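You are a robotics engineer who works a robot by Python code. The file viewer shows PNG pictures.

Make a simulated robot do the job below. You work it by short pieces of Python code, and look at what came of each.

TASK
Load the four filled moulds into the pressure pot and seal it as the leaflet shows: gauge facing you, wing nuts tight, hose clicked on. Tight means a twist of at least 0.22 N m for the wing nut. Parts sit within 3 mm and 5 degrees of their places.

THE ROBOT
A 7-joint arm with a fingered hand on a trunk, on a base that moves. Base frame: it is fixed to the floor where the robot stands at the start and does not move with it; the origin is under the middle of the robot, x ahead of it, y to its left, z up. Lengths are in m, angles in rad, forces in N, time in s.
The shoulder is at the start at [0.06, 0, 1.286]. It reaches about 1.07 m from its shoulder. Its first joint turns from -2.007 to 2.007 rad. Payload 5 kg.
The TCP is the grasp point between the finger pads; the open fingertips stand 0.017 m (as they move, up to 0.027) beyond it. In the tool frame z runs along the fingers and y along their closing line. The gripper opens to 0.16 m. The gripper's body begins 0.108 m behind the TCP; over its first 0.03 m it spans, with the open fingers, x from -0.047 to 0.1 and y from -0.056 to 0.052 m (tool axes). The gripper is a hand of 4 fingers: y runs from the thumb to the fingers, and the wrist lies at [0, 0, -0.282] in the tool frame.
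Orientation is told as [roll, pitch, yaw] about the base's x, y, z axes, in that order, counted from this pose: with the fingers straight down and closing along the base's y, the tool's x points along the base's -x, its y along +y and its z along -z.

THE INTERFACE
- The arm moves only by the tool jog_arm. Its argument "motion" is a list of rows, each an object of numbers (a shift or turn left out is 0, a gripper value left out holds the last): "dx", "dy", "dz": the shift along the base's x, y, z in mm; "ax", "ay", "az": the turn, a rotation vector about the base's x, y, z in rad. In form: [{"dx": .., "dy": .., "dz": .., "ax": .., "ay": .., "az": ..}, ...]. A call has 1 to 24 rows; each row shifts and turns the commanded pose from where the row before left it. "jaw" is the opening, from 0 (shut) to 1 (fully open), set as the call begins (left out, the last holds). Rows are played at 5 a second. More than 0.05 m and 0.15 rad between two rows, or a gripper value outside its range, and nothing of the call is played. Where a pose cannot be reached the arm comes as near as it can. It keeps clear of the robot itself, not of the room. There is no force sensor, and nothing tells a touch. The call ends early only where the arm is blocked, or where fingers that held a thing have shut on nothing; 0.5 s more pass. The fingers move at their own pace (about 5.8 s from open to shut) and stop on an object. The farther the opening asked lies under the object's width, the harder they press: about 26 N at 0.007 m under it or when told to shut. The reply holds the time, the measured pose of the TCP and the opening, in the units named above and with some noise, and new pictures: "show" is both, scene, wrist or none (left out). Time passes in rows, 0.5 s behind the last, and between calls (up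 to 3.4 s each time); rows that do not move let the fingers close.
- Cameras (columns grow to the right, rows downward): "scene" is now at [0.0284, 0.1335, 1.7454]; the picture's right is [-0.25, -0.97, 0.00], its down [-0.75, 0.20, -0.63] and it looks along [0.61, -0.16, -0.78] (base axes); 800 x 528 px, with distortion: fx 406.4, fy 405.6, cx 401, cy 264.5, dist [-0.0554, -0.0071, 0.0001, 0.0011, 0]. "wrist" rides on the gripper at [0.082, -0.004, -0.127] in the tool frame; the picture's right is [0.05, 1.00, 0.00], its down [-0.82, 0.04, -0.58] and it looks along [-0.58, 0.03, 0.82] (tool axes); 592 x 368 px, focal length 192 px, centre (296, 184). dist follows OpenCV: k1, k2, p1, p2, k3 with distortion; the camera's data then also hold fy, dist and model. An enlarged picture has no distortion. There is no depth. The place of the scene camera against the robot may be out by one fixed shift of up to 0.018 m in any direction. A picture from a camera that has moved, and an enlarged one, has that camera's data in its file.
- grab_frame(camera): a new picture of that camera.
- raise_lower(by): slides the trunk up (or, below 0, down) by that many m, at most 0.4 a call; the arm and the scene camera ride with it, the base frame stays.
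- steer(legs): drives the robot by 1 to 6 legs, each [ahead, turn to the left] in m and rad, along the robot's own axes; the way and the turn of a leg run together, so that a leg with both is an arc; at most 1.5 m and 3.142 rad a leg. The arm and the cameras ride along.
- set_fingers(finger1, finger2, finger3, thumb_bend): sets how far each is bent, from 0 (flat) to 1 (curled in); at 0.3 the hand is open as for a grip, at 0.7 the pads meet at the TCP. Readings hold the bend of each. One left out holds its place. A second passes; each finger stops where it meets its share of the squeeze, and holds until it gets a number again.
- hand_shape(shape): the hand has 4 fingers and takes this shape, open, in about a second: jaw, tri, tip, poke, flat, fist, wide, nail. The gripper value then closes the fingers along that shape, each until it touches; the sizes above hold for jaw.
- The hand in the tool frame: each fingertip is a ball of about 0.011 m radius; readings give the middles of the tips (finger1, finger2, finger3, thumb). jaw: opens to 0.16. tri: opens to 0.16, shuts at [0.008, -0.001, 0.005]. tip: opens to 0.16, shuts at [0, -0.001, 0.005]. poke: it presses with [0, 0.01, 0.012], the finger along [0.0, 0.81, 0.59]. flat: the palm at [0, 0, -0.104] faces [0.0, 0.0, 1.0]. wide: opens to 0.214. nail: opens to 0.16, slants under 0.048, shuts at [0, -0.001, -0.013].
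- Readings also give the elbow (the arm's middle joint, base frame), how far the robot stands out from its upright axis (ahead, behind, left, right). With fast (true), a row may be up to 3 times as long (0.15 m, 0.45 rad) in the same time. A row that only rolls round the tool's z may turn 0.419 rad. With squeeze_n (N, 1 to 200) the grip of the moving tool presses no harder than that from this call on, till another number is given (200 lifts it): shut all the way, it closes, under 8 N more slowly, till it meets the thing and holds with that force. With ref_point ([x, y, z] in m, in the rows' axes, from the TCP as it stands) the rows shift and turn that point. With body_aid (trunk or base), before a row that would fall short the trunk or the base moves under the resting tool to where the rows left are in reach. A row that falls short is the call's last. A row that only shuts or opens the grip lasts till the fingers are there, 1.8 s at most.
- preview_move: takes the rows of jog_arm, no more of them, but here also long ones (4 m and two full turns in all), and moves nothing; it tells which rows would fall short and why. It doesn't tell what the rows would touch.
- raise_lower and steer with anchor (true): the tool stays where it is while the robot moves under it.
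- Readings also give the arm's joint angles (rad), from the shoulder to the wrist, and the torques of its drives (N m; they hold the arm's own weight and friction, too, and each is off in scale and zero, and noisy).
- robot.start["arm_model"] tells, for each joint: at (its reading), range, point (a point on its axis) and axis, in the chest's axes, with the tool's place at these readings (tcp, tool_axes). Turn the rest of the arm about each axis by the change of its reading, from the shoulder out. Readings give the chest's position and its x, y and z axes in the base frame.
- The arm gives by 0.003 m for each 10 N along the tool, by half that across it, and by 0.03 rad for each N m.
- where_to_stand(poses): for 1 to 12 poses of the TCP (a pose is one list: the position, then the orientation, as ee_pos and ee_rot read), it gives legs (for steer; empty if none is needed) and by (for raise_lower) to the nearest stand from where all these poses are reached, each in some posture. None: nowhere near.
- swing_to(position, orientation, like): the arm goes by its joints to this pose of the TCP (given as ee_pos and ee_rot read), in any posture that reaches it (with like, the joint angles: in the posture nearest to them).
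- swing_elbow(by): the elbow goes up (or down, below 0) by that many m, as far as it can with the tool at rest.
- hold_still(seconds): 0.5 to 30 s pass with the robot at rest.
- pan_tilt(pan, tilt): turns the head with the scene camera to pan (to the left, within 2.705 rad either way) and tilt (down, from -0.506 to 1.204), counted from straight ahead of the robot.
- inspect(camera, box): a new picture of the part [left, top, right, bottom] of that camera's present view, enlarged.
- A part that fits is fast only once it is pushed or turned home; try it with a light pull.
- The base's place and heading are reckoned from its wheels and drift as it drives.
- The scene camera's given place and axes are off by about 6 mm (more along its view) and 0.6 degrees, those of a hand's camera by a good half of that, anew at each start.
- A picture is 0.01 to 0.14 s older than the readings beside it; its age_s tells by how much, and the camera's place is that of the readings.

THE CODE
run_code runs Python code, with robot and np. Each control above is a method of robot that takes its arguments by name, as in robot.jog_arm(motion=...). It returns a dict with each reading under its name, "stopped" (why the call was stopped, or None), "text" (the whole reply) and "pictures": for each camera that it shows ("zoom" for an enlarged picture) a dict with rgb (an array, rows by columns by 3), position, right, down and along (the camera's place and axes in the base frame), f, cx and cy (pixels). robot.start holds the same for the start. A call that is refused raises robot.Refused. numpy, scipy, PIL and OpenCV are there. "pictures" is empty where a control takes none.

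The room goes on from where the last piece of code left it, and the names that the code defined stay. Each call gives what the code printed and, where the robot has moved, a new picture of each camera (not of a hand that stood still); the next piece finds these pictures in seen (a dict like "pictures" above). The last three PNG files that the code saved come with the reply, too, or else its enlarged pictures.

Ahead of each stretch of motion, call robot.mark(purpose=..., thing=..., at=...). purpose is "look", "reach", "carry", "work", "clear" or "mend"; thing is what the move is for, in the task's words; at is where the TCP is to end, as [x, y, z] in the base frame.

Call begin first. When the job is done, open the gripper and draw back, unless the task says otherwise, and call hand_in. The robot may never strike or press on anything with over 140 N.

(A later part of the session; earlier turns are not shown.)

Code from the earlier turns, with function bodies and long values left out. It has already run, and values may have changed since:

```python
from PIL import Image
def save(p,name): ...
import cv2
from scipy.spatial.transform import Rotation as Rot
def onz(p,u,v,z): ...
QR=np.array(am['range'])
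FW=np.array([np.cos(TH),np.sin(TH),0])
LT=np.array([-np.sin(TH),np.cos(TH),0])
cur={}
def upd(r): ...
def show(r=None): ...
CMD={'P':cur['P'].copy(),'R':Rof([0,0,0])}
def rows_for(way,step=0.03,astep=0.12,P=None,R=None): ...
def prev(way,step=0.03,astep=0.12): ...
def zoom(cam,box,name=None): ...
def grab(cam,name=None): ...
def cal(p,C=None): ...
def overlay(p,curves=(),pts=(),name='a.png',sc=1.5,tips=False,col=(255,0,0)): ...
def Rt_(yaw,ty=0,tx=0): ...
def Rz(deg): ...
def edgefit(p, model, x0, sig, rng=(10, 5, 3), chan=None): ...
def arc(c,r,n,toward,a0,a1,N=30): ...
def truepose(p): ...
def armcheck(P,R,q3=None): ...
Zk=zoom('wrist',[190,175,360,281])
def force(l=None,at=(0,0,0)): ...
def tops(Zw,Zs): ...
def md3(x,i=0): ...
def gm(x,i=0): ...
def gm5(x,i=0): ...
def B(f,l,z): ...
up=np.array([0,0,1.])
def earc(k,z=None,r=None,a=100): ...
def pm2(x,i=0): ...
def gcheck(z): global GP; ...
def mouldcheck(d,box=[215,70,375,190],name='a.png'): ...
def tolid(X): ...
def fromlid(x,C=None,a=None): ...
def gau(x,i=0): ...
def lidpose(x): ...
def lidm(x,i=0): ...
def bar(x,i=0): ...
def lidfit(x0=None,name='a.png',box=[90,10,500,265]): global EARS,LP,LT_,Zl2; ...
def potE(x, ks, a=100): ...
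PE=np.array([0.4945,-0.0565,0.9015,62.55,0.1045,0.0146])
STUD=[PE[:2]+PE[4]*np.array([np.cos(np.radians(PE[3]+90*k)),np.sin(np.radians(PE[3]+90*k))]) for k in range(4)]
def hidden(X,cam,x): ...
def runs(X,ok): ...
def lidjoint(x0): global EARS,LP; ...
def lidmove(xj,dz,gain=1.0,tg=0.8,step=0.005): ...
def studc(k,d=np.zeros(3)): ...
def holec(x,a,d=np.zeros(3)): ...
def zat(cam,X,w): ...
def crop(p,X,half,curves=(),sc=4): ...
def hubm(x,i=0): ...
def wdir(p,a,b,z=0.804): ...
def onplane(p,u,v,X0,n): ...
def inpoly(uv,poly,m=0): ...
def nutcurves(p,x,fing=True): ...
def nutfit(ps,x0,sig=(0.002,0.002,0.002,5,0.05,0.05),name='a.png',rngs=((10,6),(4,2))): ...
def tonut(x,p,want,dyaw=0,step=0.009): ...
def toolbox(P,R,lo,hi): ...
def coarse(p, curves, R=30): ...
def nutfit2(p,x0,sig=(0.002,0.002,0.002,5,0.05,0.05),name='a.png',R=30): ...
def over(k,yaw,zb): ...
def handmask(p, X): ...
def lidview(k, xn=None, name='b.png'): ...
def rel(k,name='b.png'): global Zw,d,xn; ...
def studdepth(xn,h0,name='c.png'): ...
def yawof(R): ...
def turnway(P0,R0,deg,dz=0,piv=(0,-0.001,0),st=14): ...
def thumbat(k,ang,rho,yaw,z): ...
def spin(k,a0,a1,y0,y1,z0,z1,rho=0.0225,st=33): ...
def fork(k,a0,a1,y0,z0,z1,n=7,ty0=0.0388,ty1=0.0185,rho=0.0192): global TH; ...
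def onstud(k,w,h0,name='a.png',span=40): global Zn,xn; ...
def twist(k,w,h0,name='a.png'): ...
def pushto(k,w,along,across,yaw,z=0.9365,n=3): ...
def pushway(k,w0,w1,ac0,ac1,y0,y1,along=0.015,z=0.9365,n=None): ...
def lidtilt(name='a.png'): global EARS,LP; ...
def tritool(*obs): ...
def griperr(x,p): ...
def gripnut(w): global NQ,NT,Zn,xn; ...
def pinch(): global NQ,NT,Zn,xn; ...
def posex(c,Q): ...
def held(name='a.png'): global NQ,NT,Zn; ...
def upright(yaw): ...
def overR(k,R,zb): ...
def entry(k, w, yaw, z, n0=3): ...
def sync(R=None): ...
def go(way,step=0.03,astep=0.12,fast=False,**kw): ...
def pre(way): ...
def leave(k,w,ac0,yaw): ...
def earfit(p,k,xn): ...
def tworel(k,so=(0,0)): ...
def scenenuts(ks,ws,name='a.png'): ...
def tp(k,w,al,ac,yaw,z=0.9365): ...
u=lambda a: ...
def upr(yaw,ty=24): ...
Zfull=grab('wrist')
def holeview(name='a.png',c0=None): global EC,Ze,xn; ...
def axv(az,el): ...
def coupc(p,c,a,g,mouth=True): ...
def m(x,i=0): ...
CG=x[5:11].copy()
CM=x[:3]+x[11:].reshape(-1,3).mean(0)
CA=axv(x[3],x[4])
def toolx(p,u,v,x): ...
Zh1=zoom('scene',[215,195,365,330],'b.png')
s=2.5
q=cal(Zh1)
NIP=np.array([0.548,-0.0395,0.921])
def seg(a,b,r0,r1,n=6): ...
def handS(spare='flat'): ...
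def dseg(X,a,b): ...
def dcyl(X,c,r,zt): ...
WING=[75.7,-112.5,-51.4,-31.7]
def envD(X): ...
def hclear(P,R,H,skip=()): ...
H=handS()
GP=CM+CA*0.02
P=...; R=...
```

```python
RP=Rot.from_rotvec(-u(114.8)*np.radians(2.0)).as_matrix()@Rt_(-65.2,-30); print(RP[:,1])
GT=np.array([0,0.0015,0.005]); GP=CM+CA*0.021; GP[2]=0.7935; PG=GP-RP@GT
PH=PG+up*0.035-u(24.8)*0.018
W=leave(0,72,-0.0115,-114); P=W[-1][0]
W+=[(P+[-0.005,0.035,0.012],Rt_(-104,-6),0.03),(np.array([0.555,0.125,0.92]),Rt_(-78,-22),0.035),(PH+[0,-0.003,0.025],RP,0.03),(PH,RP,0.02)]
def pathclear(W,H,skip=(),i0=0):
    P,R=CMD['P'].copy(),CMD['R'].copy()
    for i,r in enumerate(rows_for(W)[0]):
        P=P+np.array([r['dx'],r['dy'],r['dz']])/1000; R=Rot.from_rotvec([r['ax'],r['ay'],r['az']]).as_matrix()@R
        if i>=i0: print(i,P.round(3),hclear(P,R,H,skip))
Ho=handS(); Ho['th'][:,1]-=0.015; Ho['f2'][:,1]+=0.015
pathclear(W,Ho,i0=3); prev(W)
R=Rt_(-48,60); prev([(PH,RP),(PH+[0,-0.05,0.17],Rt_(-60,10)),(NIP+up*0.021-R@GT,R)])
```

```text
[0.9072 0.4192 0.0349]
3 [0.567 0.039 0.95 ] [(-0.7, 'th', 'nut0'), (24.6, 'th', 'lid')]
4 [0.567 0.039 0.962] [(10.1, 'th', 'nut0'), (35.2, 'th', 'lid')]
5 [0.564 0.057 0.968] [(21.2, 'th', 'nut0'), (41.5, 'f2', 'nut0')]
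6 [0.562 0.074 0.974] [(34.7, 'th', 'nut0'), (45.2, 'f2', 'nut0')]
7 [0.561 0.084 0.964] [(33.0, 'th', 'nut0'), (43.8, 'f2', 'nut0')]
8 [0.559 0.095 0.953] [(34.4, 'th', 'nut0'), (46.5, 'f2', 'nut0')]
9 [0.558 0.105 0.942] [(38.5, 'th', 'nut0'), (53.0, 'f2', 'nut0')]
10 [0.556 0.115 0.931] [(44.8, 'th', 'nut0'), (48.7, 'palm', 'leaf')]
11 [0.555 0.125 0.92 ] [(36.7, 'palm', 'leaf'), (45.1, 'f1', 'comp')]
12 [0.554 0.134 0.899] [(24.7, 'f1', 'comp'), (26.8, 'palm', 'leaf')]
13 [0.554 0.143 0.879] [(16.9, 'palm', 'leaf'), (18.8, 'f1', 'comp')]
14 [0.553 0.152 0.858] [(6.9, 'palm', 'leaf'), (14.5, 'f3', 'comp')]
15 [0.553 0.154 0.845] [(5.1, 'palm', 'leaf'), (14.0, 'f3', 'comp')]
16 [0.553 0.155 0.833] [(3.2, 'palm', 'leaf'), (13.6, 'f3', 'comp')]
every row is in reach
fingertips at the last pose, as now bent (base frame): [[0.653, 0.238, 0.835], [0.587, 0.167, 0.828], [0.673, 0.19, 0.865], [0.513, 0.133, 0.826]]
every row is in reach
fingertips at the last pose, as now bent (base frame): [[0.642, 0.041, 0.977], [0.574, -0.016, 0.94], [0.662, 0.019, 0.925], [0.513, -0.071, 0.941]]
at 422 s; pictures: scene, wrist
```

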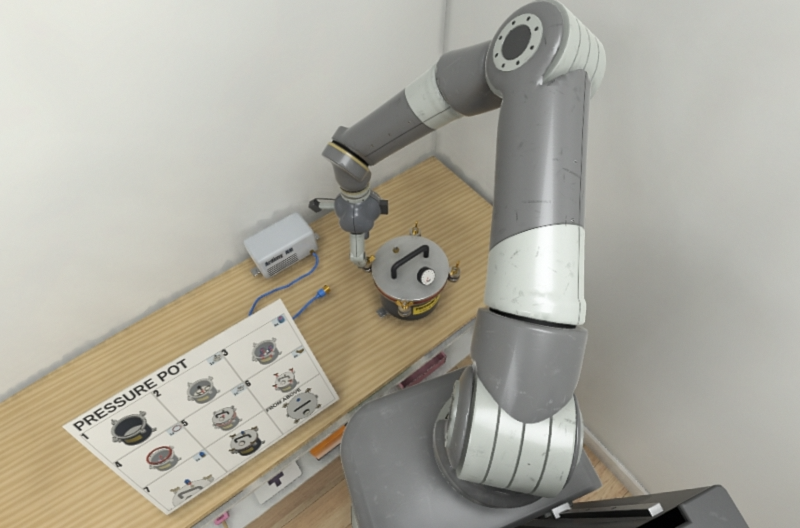

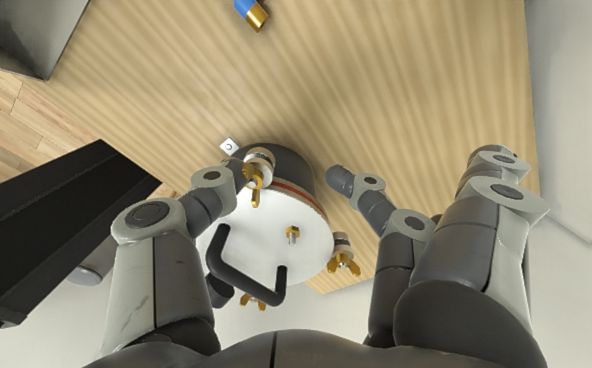

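```python
RP=Rot.from_rotvec(-u(114.8)*np.radians(2.0)).as_matrix()@Rt_(-65.2,-28); PG=GP-RP@GT; PH=PG+up*0.075-u(24.8)*0.01
W=leave(0,72,-0.0115,-114); P=W[-1][0]
W+=[(P+[-0.005,0.035,0.008],Rt_(-104,-6),0.03),(np.array([0.558,0.132,0.925]),Rt_(-74,-23),0.035,0.149),(PH,RP,0.025,0.149)]
pathclear(W,Ho,skip=[('palm','leaf'),('th','leaf'),('cam','leaf')],i0=9)
robot.mark(purpose='reach',thing='hose coupler',at=[float(v) for v in PG])
if pre(W):
    go(W); print(force()); scenenuts([0,1,2,3],[76,-112,-51,-31],'b.png')
```

```text
9 [0.56  0.109 0.943] [(40.3, 'th', 'nut0'), (58.6, 'f2', 'nut0')]
10 [0.559 0.12  0.934] [(46.9, 'th', 'nut0'), (62.2, 'f1', 'comp')]
11 [0.558 0.132 0.925] [(49.5, 'f1', 'comp'), (54.7, 'th', 'nut0')]
12 [0.559 0.141 0.908] [(32.8, 'f1', 'comp'), (57.9, 'f3', 'comp')]
13 [0.56 0.15 0.89] [(15.9, 'f1', 'comp'), (42.5, 'f3', 'comp')]
14 [0.56  0.158 0.873] [(11.3, 'f1', 'comp'), (27.0, 'f3', 'comp')]
every row is in reach
t 425.1 P [0.5588 0.1585 0.8726] rpy [  2.2 -27.8 -66.6] w 0.051 stopped None
 q [-0.113  1.068  0.543  1.822 -1.716  1.141  0.892] tau [ -2.98 -25.04   7.37  -4.46  -0.44   0.41  -0.03] bend [0.01, 0.57, 0.02, 0.57] tips [[0.0303, 0.1247, -0.015], [-0.0002, 0.0354, 0.0061], [-0.0302, 0.1251, -0.0159], [-0.0002, -0.0386, 0.0035]] chest [0.0002, 0.0007, 1.2871]
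 err mm [-1.6339  0.0324 -0.2597] deg [ 0.09  0.13 -0.36]
(array([-0.8,  0.1,  0.2]), 2.1)
nut [ 0.5469  0.0349  0.9204 76.7341] tilt [-0.1 -0.6](174, 0.26)
nut [   0.4014   -0.0091    0.9272 -112.3846] tilt [-0.1 -1. ](91, 0.26)
nut [  0.4502  -0.1483   0.9272 -46.2726] tilt [-0.1 -0.2](21, 0.68)
nut [  0.5912  -0.1069   0.9273 -27.2934] tilt [ 0.1 -0.5](78, 0.68)
at 425 s; pictures: scene, wrist, b.png
```

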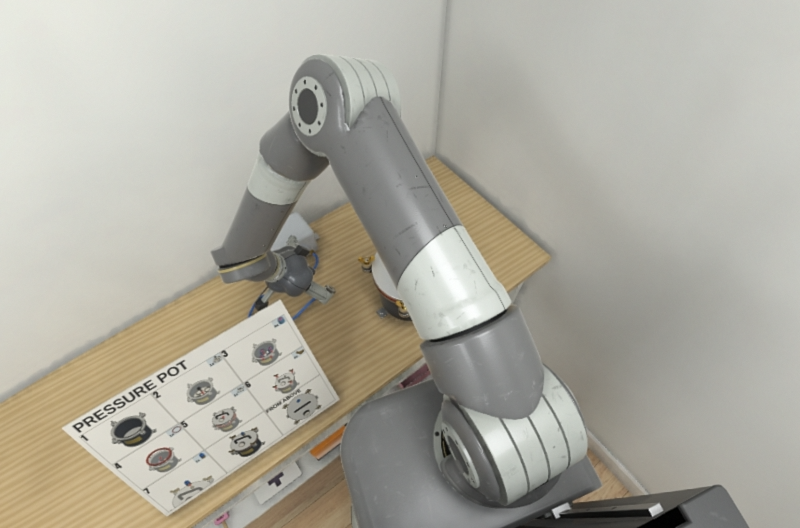

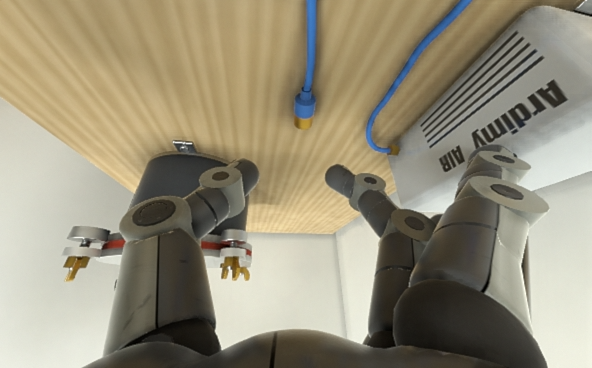

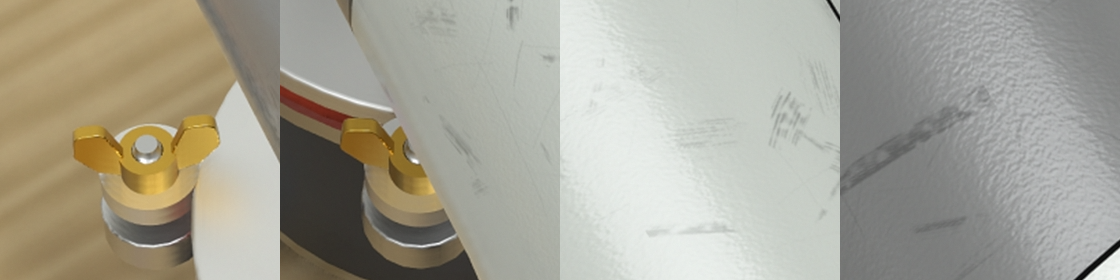

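```python
Zside=zoom('wrist',[50,180,270,317]); Image.fromarray(cv2.resize(Zside['rgb'],None,fx=2,fy=2,interpolation=cv2.INTER_CUBIC)).save('b.png')
r=robot.set_fingers(finger1=0.08,finger2=0.61,finger3=0.25,thumb_bend=0.635); upd(r); show(); print(r['text'])
def coupfit(c,a,name='a.png',w=90,R=25,sig=(0.003,0.003,0.003,5,5),mouth=False,cam='wrist'):
    global Zk
    Zk=zat(cam,c+a*0.018,w); b1=np.cross(a,cur['R'][:,1]); b1/=np.linalg.norm(b1); b2=np.cross(b1,a)
    ax=lambda x:(a+np.radians(x[3])*b1+np.radians(x[4])*b2)/np.linalg.norm(a+np.radians(x[3])*b1+np.radians(x[4])*b2)
    def m(x,i=0):
        A=ax(x); cc=x[:3]-A*0.02; L=coupc(Zk,cc,A,CG,mouth); v=cal(Zk)['position']-cc
        if v@A/np.linalg.norm(v)>0.5: L+=[arc(cc+A*0.0292,CG[0]*0.985,A,-v,-85,-40,10),arc(cc+A*0.0292,CG[0]*0.985,A,-v,40,85,10)]
        return L
    x=np.r_[c+a*0.02,0,0]; x[:3]+=coarse(Zk,m(x),R); x,e=edgefit(Zk,m,x,sig,rng=(7,4,2)); A=ax(x); cc=x[:3]-A*0.02
    if name: overlay(Zk,m(x),name=name,sc=2 if cam=='wrist' else 1.4)
    if cam=='wrist':
        P_,R_=truepose(Zk); at=R_.T@A; print('mouth',cc,'axis',A,e,'grip pt in tool',(R_.T@(cc+A*0.021-P_)*1000).round(1),'beta',round(np.degrees(np.arctan2(at[0],-at[2])),1),'skew',round(np.degrees(np.arcsin(at[1])),1))
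    else: print('mouth',cc,'axis',A,e)
    return cc,A
c_,a_=coupfit(CM,CA,sig=(0.003,0.003,0.001,3,1))
```

```text
t 425.9 P [0.5589 0.1588 0.8724] rpy [  2.4 -27.8 -66.4] w 0.1333 stopped None
 q [-0.112  1.068  0.545  1.824 -1.717  1.138  0.894] tau [ -2.87 -24.83   7.5   -4.15  -0.39   0.49   0.01] bend [0.07, 0.61, 0.22, 0.63] tips [[0.0299, 0.1178, -0.0084], [0.0003, 0.0292, 0.0064], [-0.0294, 0.0996, 0.0024], [0.0005, -0.0267, 0.0037]] chest [0.0004, 0.001, 1.2871]
clock: 425.9
ee_pos: [0.5589, 0.1588, 0.8724]
ee_rot: [0.042, -0.485, -1.159]
gripper_width: 0.1333
shape: fingers
bend: [0.07, 0.61, 0.22, 0.63]
fingertips: [[0.0299, 0.1178, -0.0084], [0.0003, 0.0292, 0.0064], [-0.0294, 0.0996, 0.0024], [0.0005, -0.0267, 0.0037]]
joint angles: [-0.112, 1.068, 0.545, 1.824, -1.717, 1.138, 0.894]
joint torques: [-2.87, -24.83, 7.5, -4.15, -0.39, 0.49, 0.01]
elbow: [0.4107, 0.0584, 1.4418]
trunk travel left (down, up): [-0.896, 0.094]
robot x, y, heading: [0.0011, 0.0027, -0.001]
stands out: [0.679, 0.302, 0.345, 0.345]
chest position: [0.0004, 0.001, 1.2871]
chest axes: [[1.0, 0.0, -0.0001], [0.0, 1.0, -0.0001], [0.0001, 0.0001, 1.0]]
head pan, tilt: [-0.353, 1.0]
mouth [0.5796 0.1447 0.7934] axis [-0.4204  0.9073  0.0082] (150, 0.46) grip pt in tool [37.5  9.8 70. ] beta 61.8 skew -0.3
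at 426 s; pictures: scene, wrist, b.png, a.png
```

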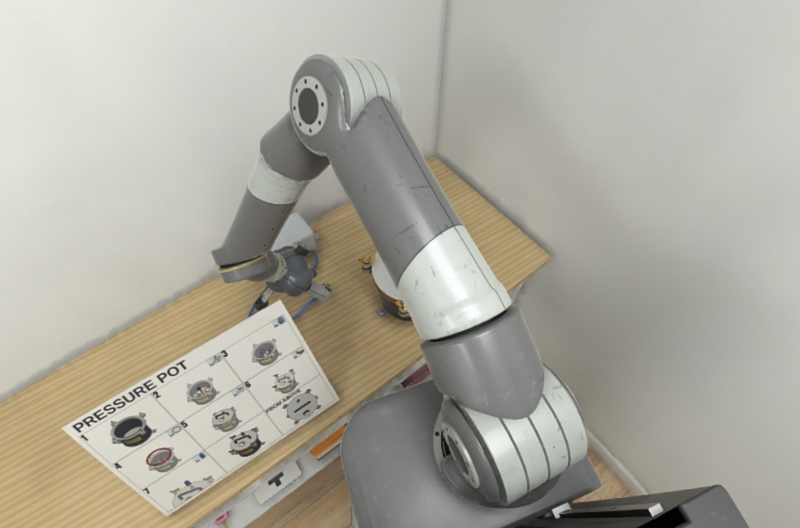

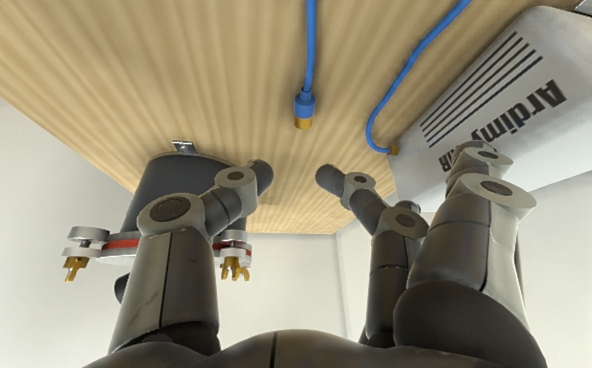

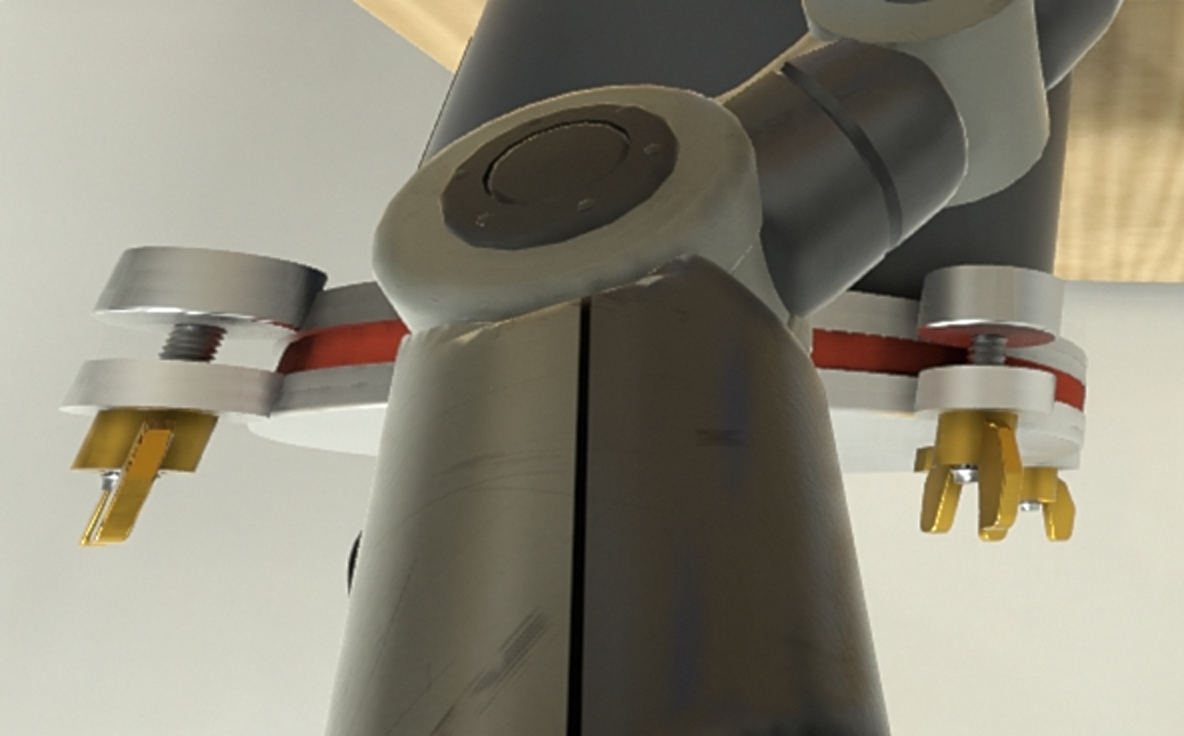

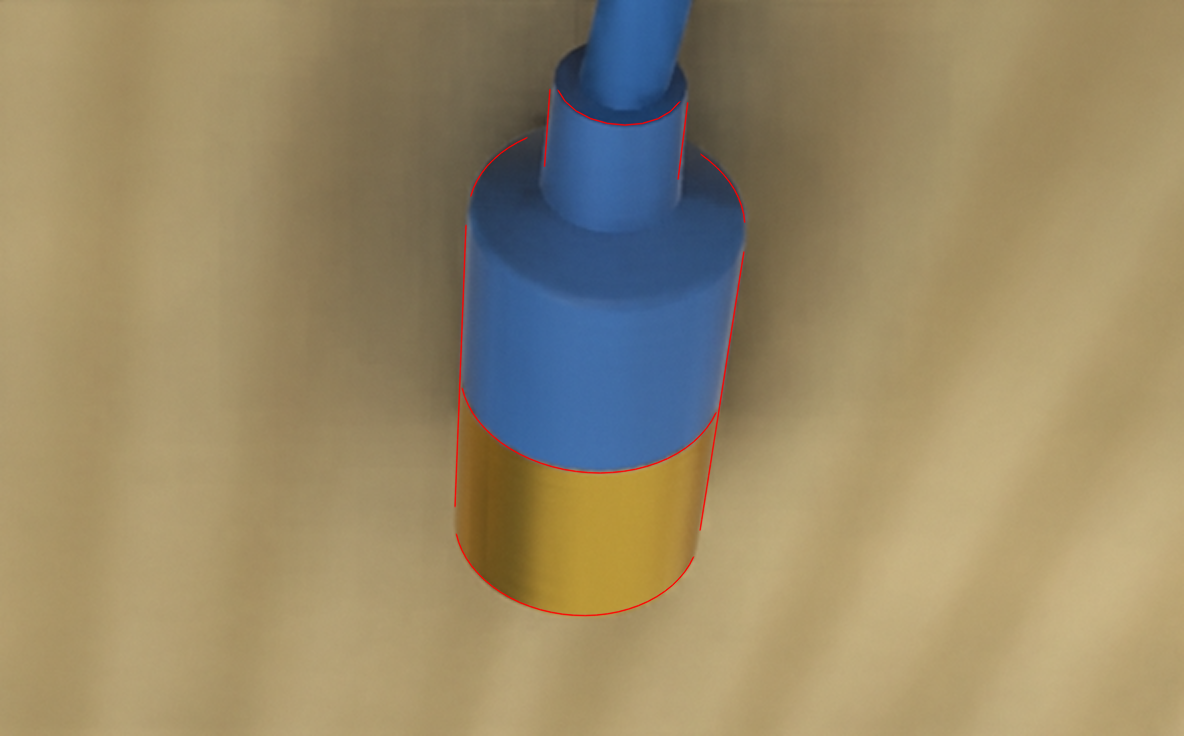

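```python
GT=np.array([0.0003,0.0012,0.0062]); P_,R_=truepose(Zk); d=c_+a_*0.021-(P_+R_@GT); print(d)
P1=CMD['P']+d
for t in cur['fingertips']:
    X=P_+d+R_@np.array(t); print(X,{k:round(float(v[0]-0.011)*1000,1) for k,v in envD(X[None]).items() if k in('comp','bench')})
go([(P1+up*0.03-u(24.8)*0.003,None,0.025),(P1+up*0.006,None,0.012)]); print(force())
c_,a_=coupfit(c_,CA,sig=(0.003,0.003,0.001,3,1))
```

```text
[ 0.009   0.0077 -0.0734]
[0.663  0.2423 0.7973] {'bench': 4.3, 'comp': 7.8}
[0.5963 0.1753 0.7945] {'bench': 1.5, 'comp': 91.6}
[0.6698 0.1821 0.8146] {'bench': 21.6, 'comp': 19.4}
[0.5448 0.1534 0.7947] {'bench': 1.7, 'comp': 147.3}
t 427.4 P [0.5695 0.1658 0.8027] rpy [  2.4 -27.8 -66.4] w 0.1333 stopped None
 q [-0.154  1.234  0.499  1.691 -1.78   1.114  0.935] tau [ -2.9  -25.9    6.83  -4.04  -0.47   0.32  -0.02] bend [0.08, 0.61, 0.25, 0.63] tips [[0.0299, 0.1178, -0.0084], [0.0003, 0.0292, 0.0064], [-0.0295, 0.0974, 0.0036], [0.0005, -0.0267, 0.0037]] chest [0.0004, 0.001, 1.2876]
 err mm [ 0.0482 -0.4063 -2.7627] deg [ 0.23 -0.04 -0.08]
(array([-1.4,  0.3,  1.5]), 2.4)
mouth [0.5792 0.144  0.7936] axis [-0.4182  0.9084 -0.0018] (146, 0.47) grip pt in tool [ 3.7  0.7 10.3] beta 62.4 skew -0.1
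at 427 s; pictures: scene, wrist, a.png
```

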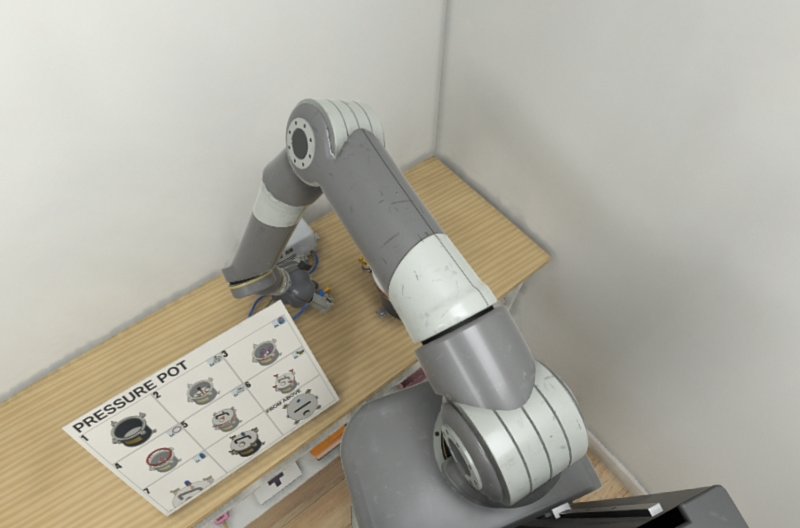

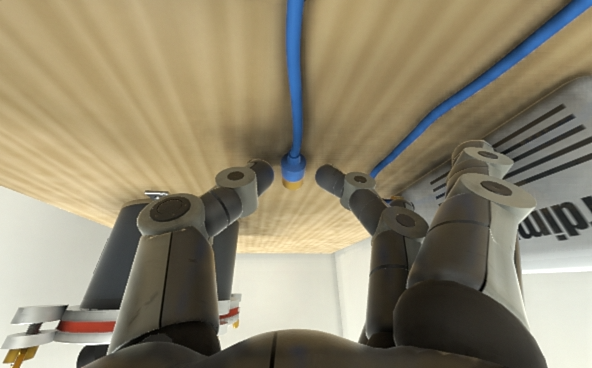

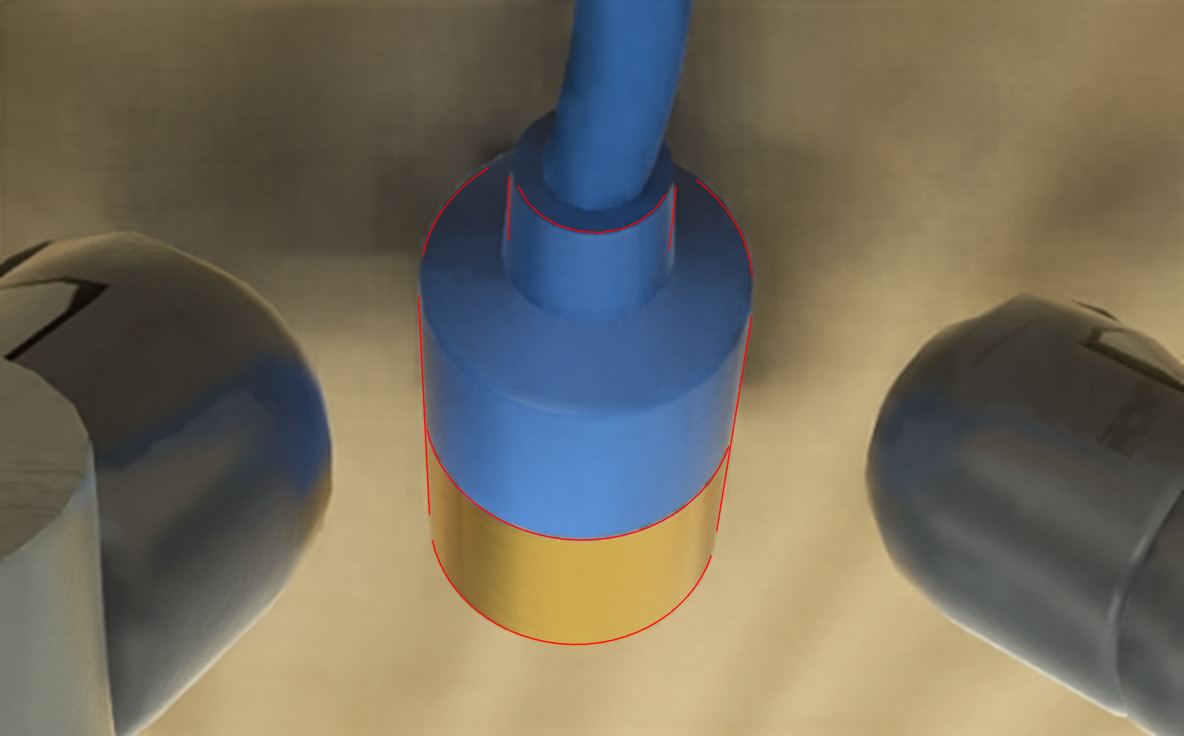

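```python
P_,R_=truepose(Zk); d=c_+a_*0.021-(P_+R_@GT); print(d)
go([(CMD['P']+d-up*0.0008,None,0.003)]); print(force())
c_,a_=coupfit(c_,CA,sig=(0.003,0.003,0.001,3,1))
```

```text
[-0.0007  0.0008 -0.0052]
t 428.5 P [0.5695 0.1657 0.8008] rpy [  2.2 -27.8 -66.3] w 0.1338 stopped None
 q [-0.161  1.241  0.497  1.681 -1.777  1.115  0.93 ] tau [ -4.28 -23.23   8.02  -3.73  -0.11  -0.4    0.07] bend [0.08, 0.61, 0.25, 0.63] tips [[0.0299, 0.1178, -0.0084], [0.0003, 0.0292, 0.0064], [-0.0295, 0.0974, 0.0036], [0.0005, -0.0267, 0.0037]] chest [0.0001, 0.0008, 1.2876]
 err mm [ 0.7839 -1.3354  1.3699] deg [ 0.09  0.13 -0.13]
(array([-0.4, -1.9,  5.5]), 4.4)
mouth [0.5794 0.1446 0.7925] axis [-0.4188  0.9081 -0.0011] (142, 0.46) grip pt in tool [2.  0.4 8.6] beta 62.3 skew -0.1
at 428 s; pictures: scene, wrist, a.png
```

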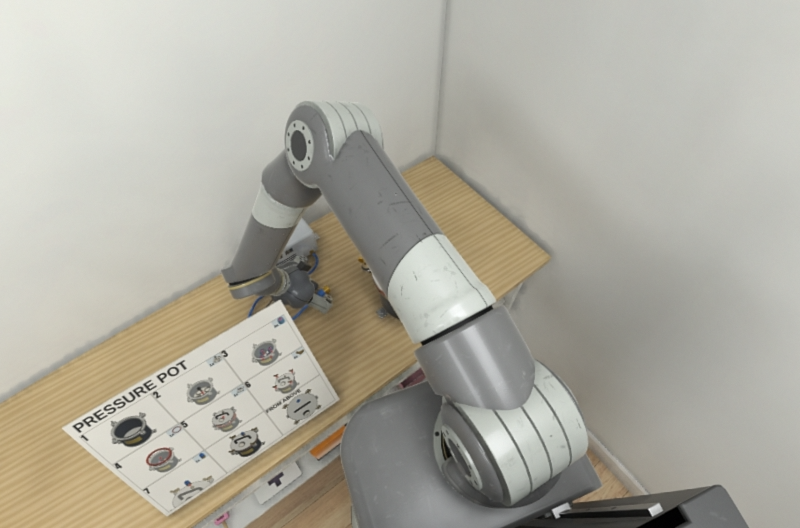

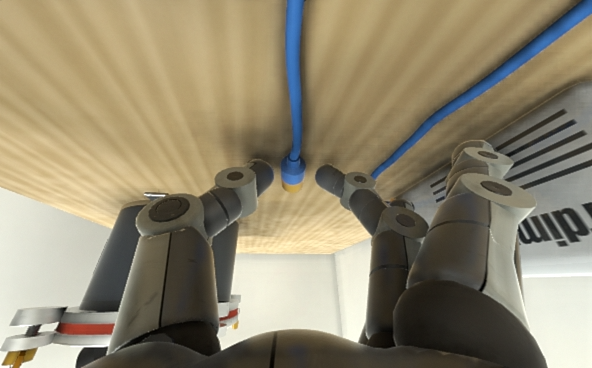

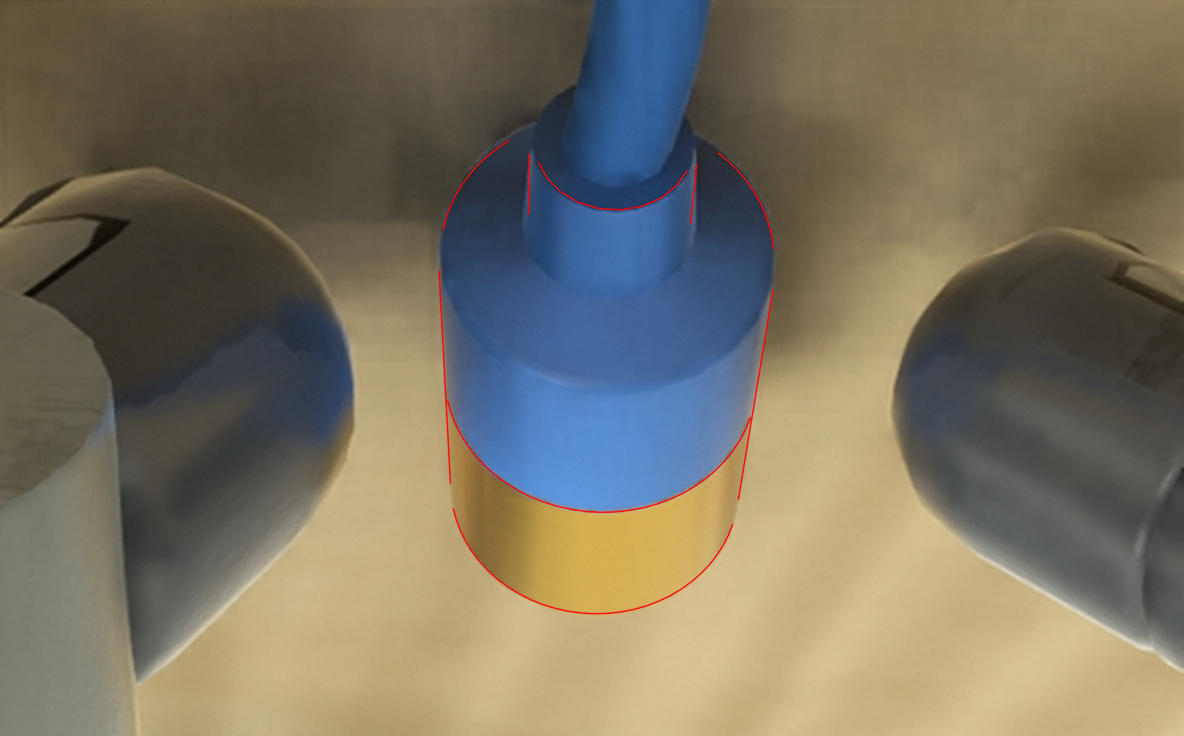

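```python
Q=Rot.from_rotvec(u(114.8)*np.radians(2.0)).as_matrix(); T_=CMD['P']+CMD['R']@np.array(cur['fingertips'][3])
go([(T_+Q@(CMD['P']-T_),Q@CMD['R'])]); print(force())
c_,a_=coupfit(c_,CA,'b.png',sig=(0.003,0.003,0.001,3,1))
r=robot.set_fingers(finger2=0.74,thumb_bend=0.74); upd(r); show(); print(force())
c_,a_=coupfit(c_,a_)
```

```text
t 429.2 P [0.5691 0.1658 0.7998] rpy [ -0.1 -27.8 -65.1] w 0.1329 stopped None
 q [-0.162  1.251  0.501  1.651 -1.738  1.136  0.862] tau [ -4.37 -22.41   8.58  -3.04   0.05  -0.83   0.09] bend [0.08, 0.61, 0.25, 0.64] tips [[0.0299, 0.1178, -0.0084], [0.0003, 0.0292, 0.0064], [-0.0295, 0.0974, 0.0036], [-0.0008, -0.026, 0.0041]] chest [-0.0002, -0.0001, 1.287]
 err mm [ 0.2582 -1.2934  1.2996] deg [0.1  0.16 0.06]
(array([-0.1, -2.8,  7.8]), 4.4)
mouth [0.5806 0.1465 0.7923] axis [-0.4184  0.9083 -0.0024] (141, 0.45) grip pt in tool [1.  0.7 8.2] beta 62.4 skew 0.0
t 430.0 P [0.5674 0.1667 0.7999] rpy [  0.1 -27.6 -65.2] w 0.124 stopped None
 q [-0.162  1.25   0.503  1.655 -1.738  1.134  0.867] tau [ -2.64 -24.44   7.28  -3.88  -0.75  -0.6    0.06] bend [0.08, 0.66, 0.25, 0.68] tips [[0.0299, 0.1178, -0.0084], [-0.0005, 0.0186, 0.0069], [-0.0295, 0.0974, 0.0036], [0.0, -0.0165, 0.0033]] chest [-0.0004, 0.0002, 1.2869]
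(array([-3.3, -0.9,  6.9]), 4.4)
mouth [0.5792 0.1459 0.7923] axis [-0.4007  0.9162  0.0034] (106, 0.41) grip pt in tool [0.8 1.6 7.9] beta 62.2 skew 1.1
at 430 s; pictures: scene, wrist, b.png, a.png
```

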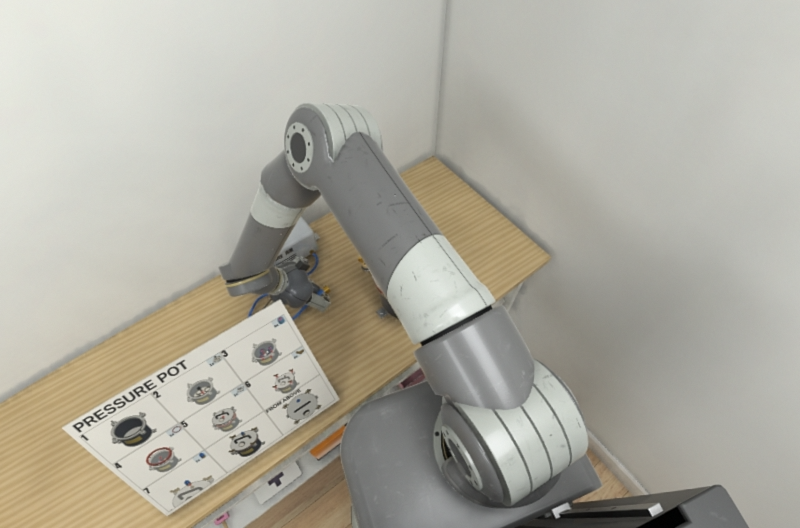

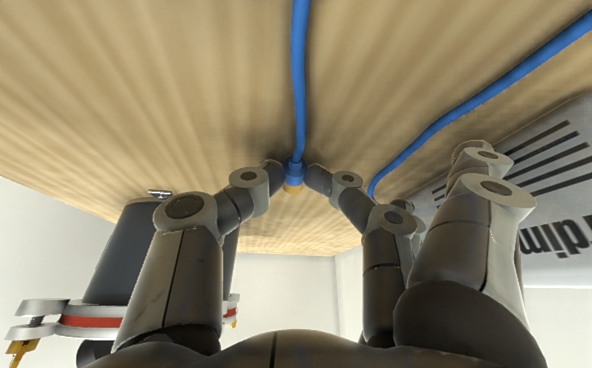

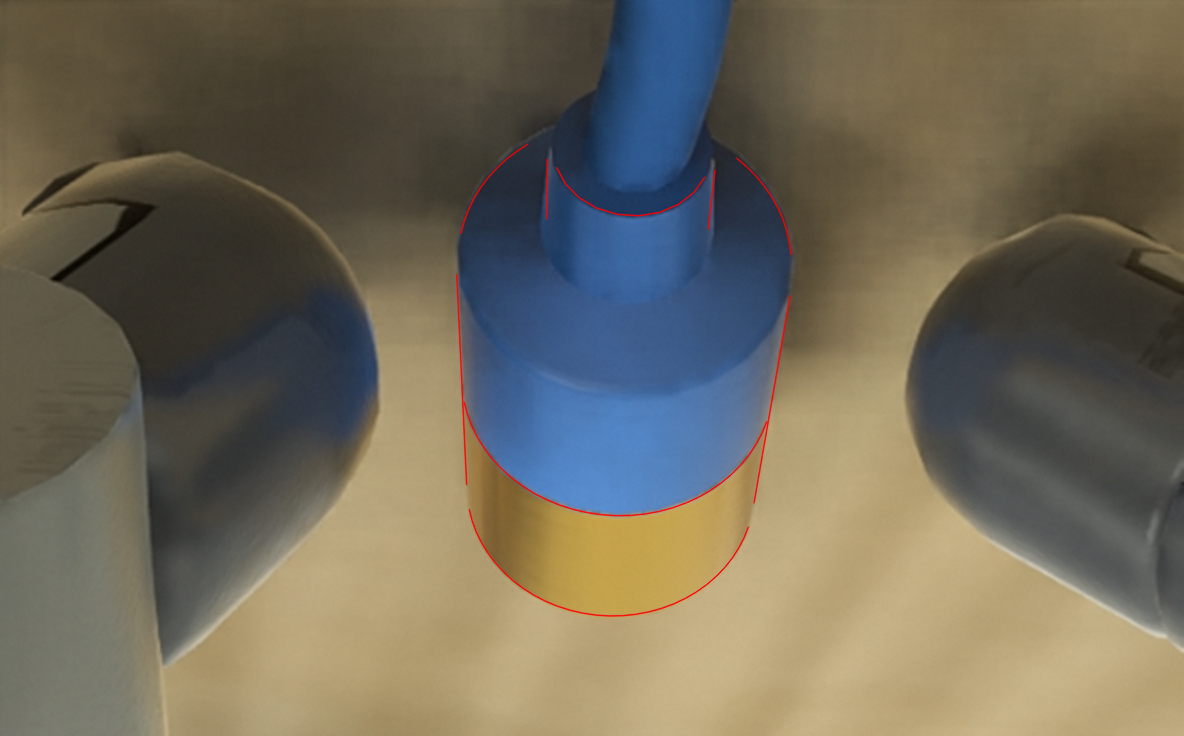

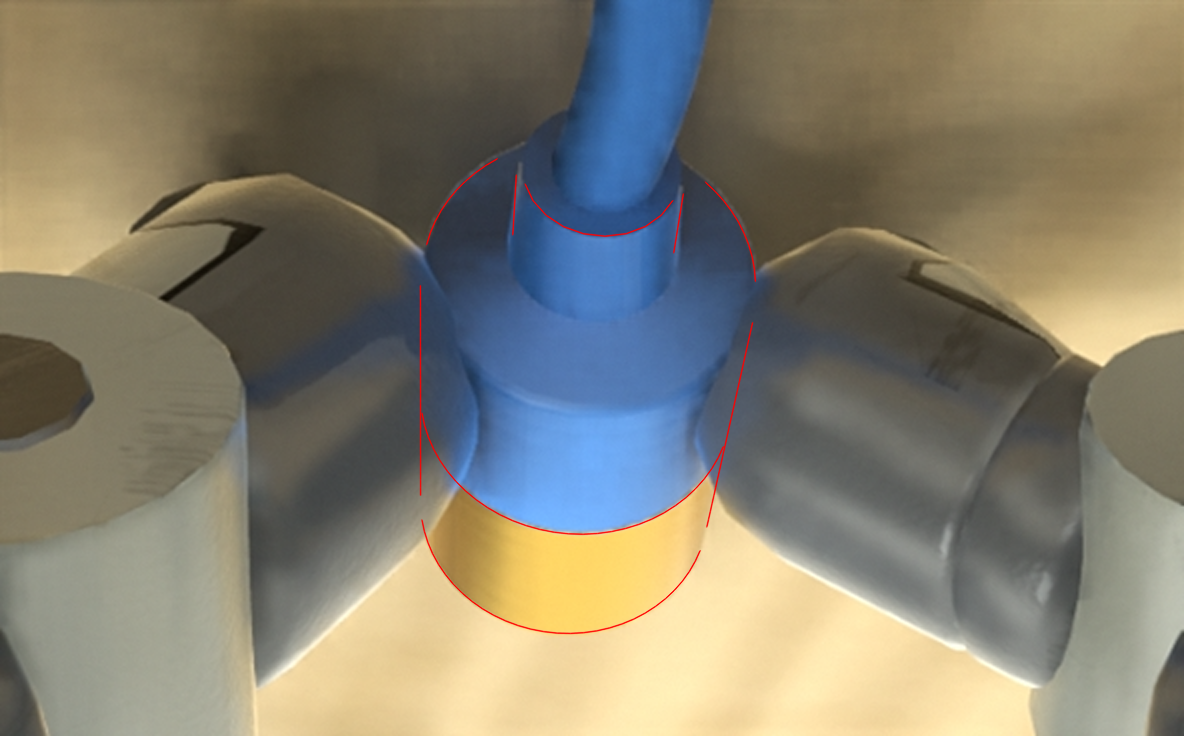

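```python
robot.mark(purpose='carry',thing='hose coupler',at=[0.551,-0.043,0.946])
P_,R_=truepose(Zk); KT=R_.T@(c_-P_); KA=R_.T@a_
def kheld(name='a.png'):
    global KT,KA,c_,a_
    P_,R_=truepose(grab('wrist')); c_,a_=coupfit(P_+R_@KT,R_@KA,name,R=15); P_,R_=truepose(Zk); KT=R_.T@(c_-P_); KA=R_.T@a_
go([(CMD['P']+up*0.016-u(24.8)*0.002,None,0.008)]); print(force()); kheld()
```

```text
t 431.0 P [0.5673 0.1669 0.8142] rpy [  0.3 -27.6 -65.4] w 0.1237 stopped None
 q [-0.154  1.215  0.508  1.684 -1.73   1.134  0.866] tau [ -3.55 -26.07   7.38  -4.42  -0.33   0.6   -0.06] bend [0.08, 0.66, 0.25, 0.68] tips [[0.0299, 0.1178, -0.0084], [-0.0005, 0.0186, 0.0069], [-0.0295, 0.0974, 0.0036], [0.0, -0.0165, 0.0033]] chest [0.0003, 0.0004, 1.2869]
 err mm [ 0.2738  0.6455 -0.3004] deg [ 0.48 -0.12 -0.07]
(array([-0.3,  0.1, -0.8]), 2.6)
mouth [0.5783 0.1464 0.807 ] axis [-0.394   0.9191  0.001 ] (102, 0.49) grip pt in tool [1.3 1.8 7.7] beta 62.5 skew 1.5
at 431 s; pictures: scene, wrist, a.png
```

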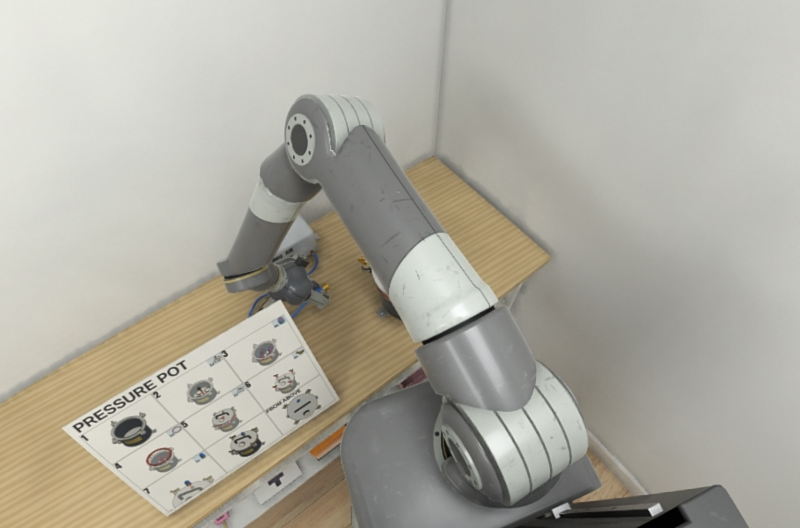

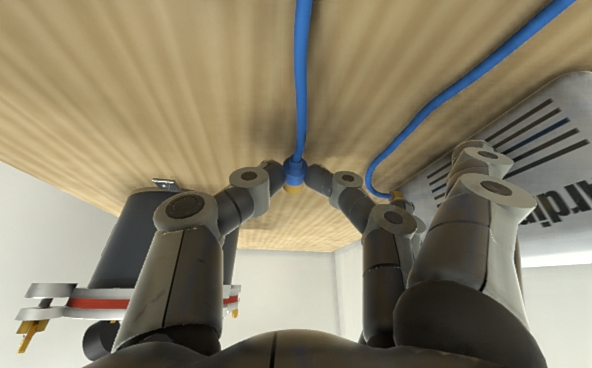

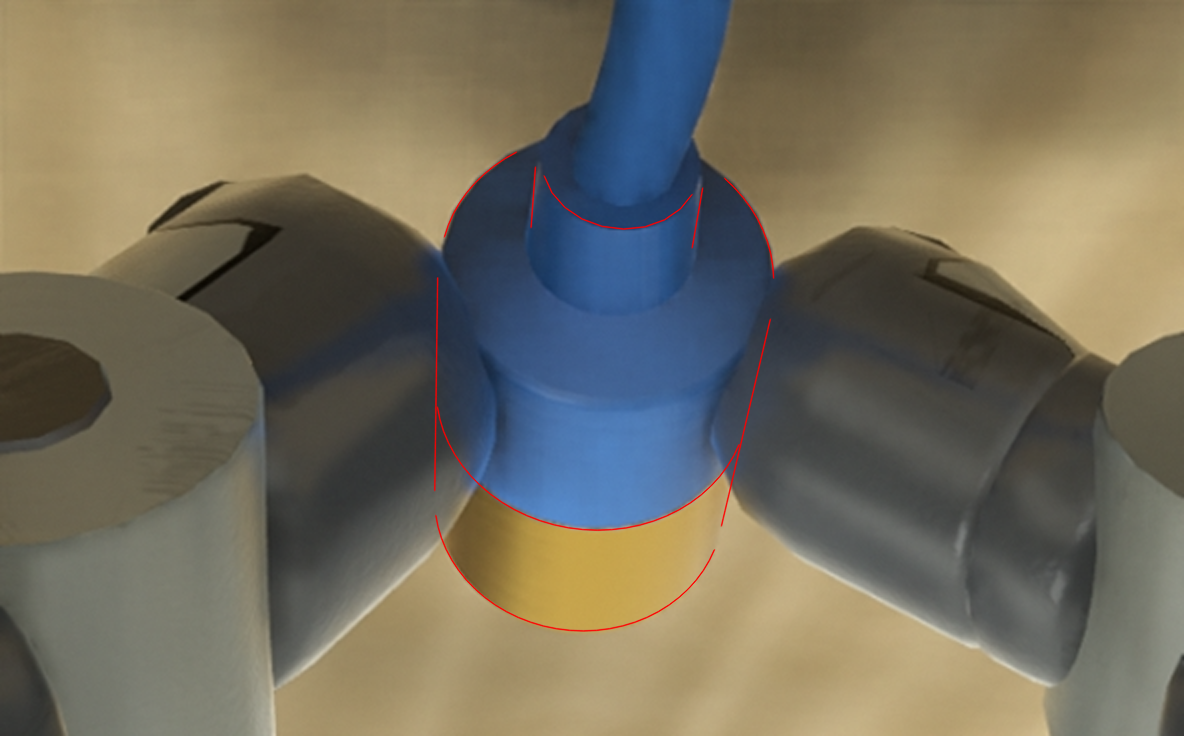

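```python
Zold=Zk; kheld(None); print(Zold['t'],Zk['t'])
def kup(yaw):
    R=Rt_(yaw,62); n=R@KA; a=np.cross(n,up); return Rot.from_rotvec(a/np.linalg.norm(a)*np.arccos(n[2])).as_matrix()@R
RN=kup(-47); PN=np.array([*NIP[:2],0.946])-RN@KT; print(PN)
P0=CMD['P'].copy()
W1=[(P0+[-0.001,-0.012,0.06],Rt_(-65,-18),0.03,0.149),(np.array([0.572,0.115,0.95]),Rt_(-61,4),0.035,0.149)]
W2=[(np.array([0.568,0.055,0.995]),Rt_(-56,28),0.035,0.149),(PN+[0.003,0.015,0.025],Rt_(-49,56),0.035,0.149),(PN,RN,0.016,0.149)]
Hk=handS('both'); Hk['k']=np.array(seg(KT+KA*0.005,KT+KA*0.03,0.012,0.012))
pathclear(W1+W2,Hk,skip=[(a,'leaf') for a in Hk]+[('f3','comp'),('f1','comp')]); prev(W1+W2)
```

```text
mouth [0.5783 0.1464 0.807 ] axis [-0.3937  0.9193  0.0011] (103, 0.48) grip pt in tool [1.3 1.8 7.7] beta 62.5 skew 1.5
431.0 431.0
[ 0.5517 -0.0462  0.9693]
0 [0.567 0.162 0.835] [(26.2, 'f1', 'bench'), (32.2, 'k', 'bench')]
1 [0.566 0.158 0.855] [(47.8, 'f1', 'bench'), (51.1, 'k', 'bench')]
2 [0.566 0.154 0.875] [(69.4, 'f1', 'bench'), (70.1, 'k', 'bench')]
3 [0.568 0.141 0.9  ] [(55.7, 'th', 'nut0'), (71.6, 'k', 'nut0')]
4 [0.57  0.128 0.925] [(40.5, 'th', 'nut0'), (57.1, 'k', 'nut0')]
5 [0.572 0.115 0.95 ] [(36.8, 'th', 'nut0'), (45.1, 'k', 'nut0')]
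6 [0.571 0.095 0.965] [(26.3, 'th', 'nut0'), (31.7, 'k', 'nut0')]
7 [0.569 0.075 0.98 ] [(26.4, 'k', 'nut0'), (27.5, 'th', 'nut0')]
8 [0.568 0.055 0.995] [(31.9, 'k', 'nut0'), (40.2, 'th', 'nut0')]
9 [0.565 0.033 0.995] [(30.8, 'k', 'nut0'), (40.6, 'th', 'nut0')]
10 [0.561 0.012 0.995] [(30.8, 'k', 'nut0'), (44.3, 'th', 'nut0')]
11 [ 0.558 -0.01   0.995] [(36.2, 'k', 'nut0'), (44.2, 'th', 'handle')]
12 [ 0.555 -0.031  0.994] [(36.3, 'th', 'handle'), (46.2, 'k', 'lid')]
13 [ 0.553 -0.039  0.982] [(26.6, 'th', 'handle'), (34.1, 'k', 'lid')]
14 [ 0.552 -0.046  0.969] [(18.4, 'th', 'handle'), (22.0, 'k', 'lid')]
every row is in reach
fingertips at the last pose, as now bent (base frame): [[0.634, 0.037, 1.003], [0.562, -0.03, 0.966], [0.631, 0.012, 0.943], [0.537, -0.056, 0.966]]
at 431 s; pictures: scene, wrist, 995_zoom.png
```

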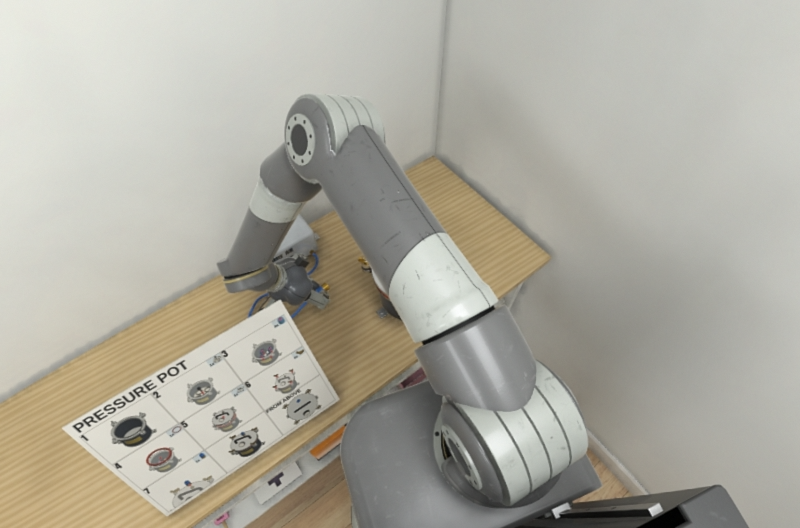

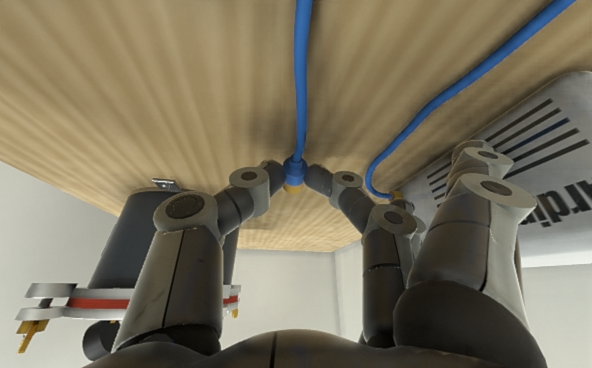

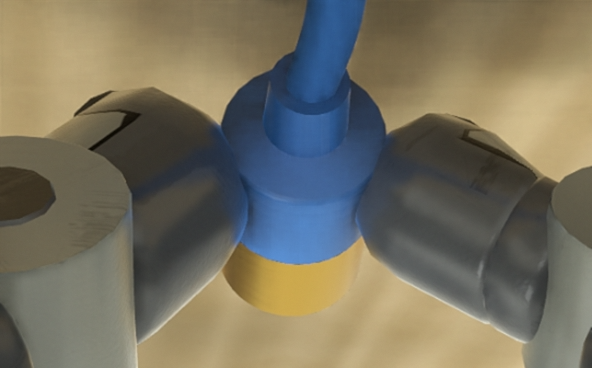

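```python
K0=KT+KA*0.021
go(W1); kheld('b.png'); dk=np.linalg.norm(KT+KA*0.021-K0); print('creep',dk)
if dk<0.0015:
    go(W2); kheld(); print(force()); Zs=zat('scene',[*NIP[:2],0.945],70); save(Zs,'c.png')
```

```text
t 432.9 P [0.5719 0.114  0.9497] rpy [  0.2   4.2 -60.7] w 0.1236 stopped None
 q [ 0.511  1.018  0.909  1.85  -1.251  0.972  0.138] tau [ -2.76 -22.37  11.64  -5.16   0.15  -0.18  -0.04] bend [0.08, 0.66, 0.25, 0.68] tips [[0.0299, 0.1178, -0.0084], [-0.0005, 0.0186, 0.0069], [-0.0295, 0.0974, 0.0036], [0.0, -0.0165, 0.0033]] chest [0.0005, 0.0012, 1.2886]
 err mm [-0.1 -1.  -0.3] deg [ 0.24 -0.06  0.25]
Traceback (most recent call last):
  File "code244", line 2, in <module>
    go(W1); kheld('b.png'); dk=np.linalg.norm(KT+KA*0.021-K0); print('creep',dk)
            ~~~~~^^^^^^^^^
  File "code242", line 5, in kheld
    P_,R_=truepose(grab('wrist')); c_,a_=coupfit(P_+R_@KT,R_@KA,name,R=15); P_,R_=truepose(Zk); KT=R_.T@(c_-P_); KA=R_.T@a_
                                         ~~~~~~~^^^^^^^^^^^^^^^^^^^^^^^^^^
  File "code238", line 11, in coupfit
    x=np.r_[c+a*0.02,0,0]; x[:3]+=coarse(Zk,m(x),R); x,e=edgefit(Zk,m,x,sig,rng=(7,4,2)); A=ax(x); cc=x[:3]-A*0.02
                                                         ~~~~~~~^^^^^^^^^^^^^^^^^^^^^^^^
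  File "code46", line 22, in edgefit
    s_=least_squares(f,x,x_scale=sig,loss='cauchy',f_scale=1.0); x=s_.x
ValueError: could not broadcast input array from shape (95,) into shape (115,)
at 433 s; pictures: scene, wrist, 1001_zoom.png
```

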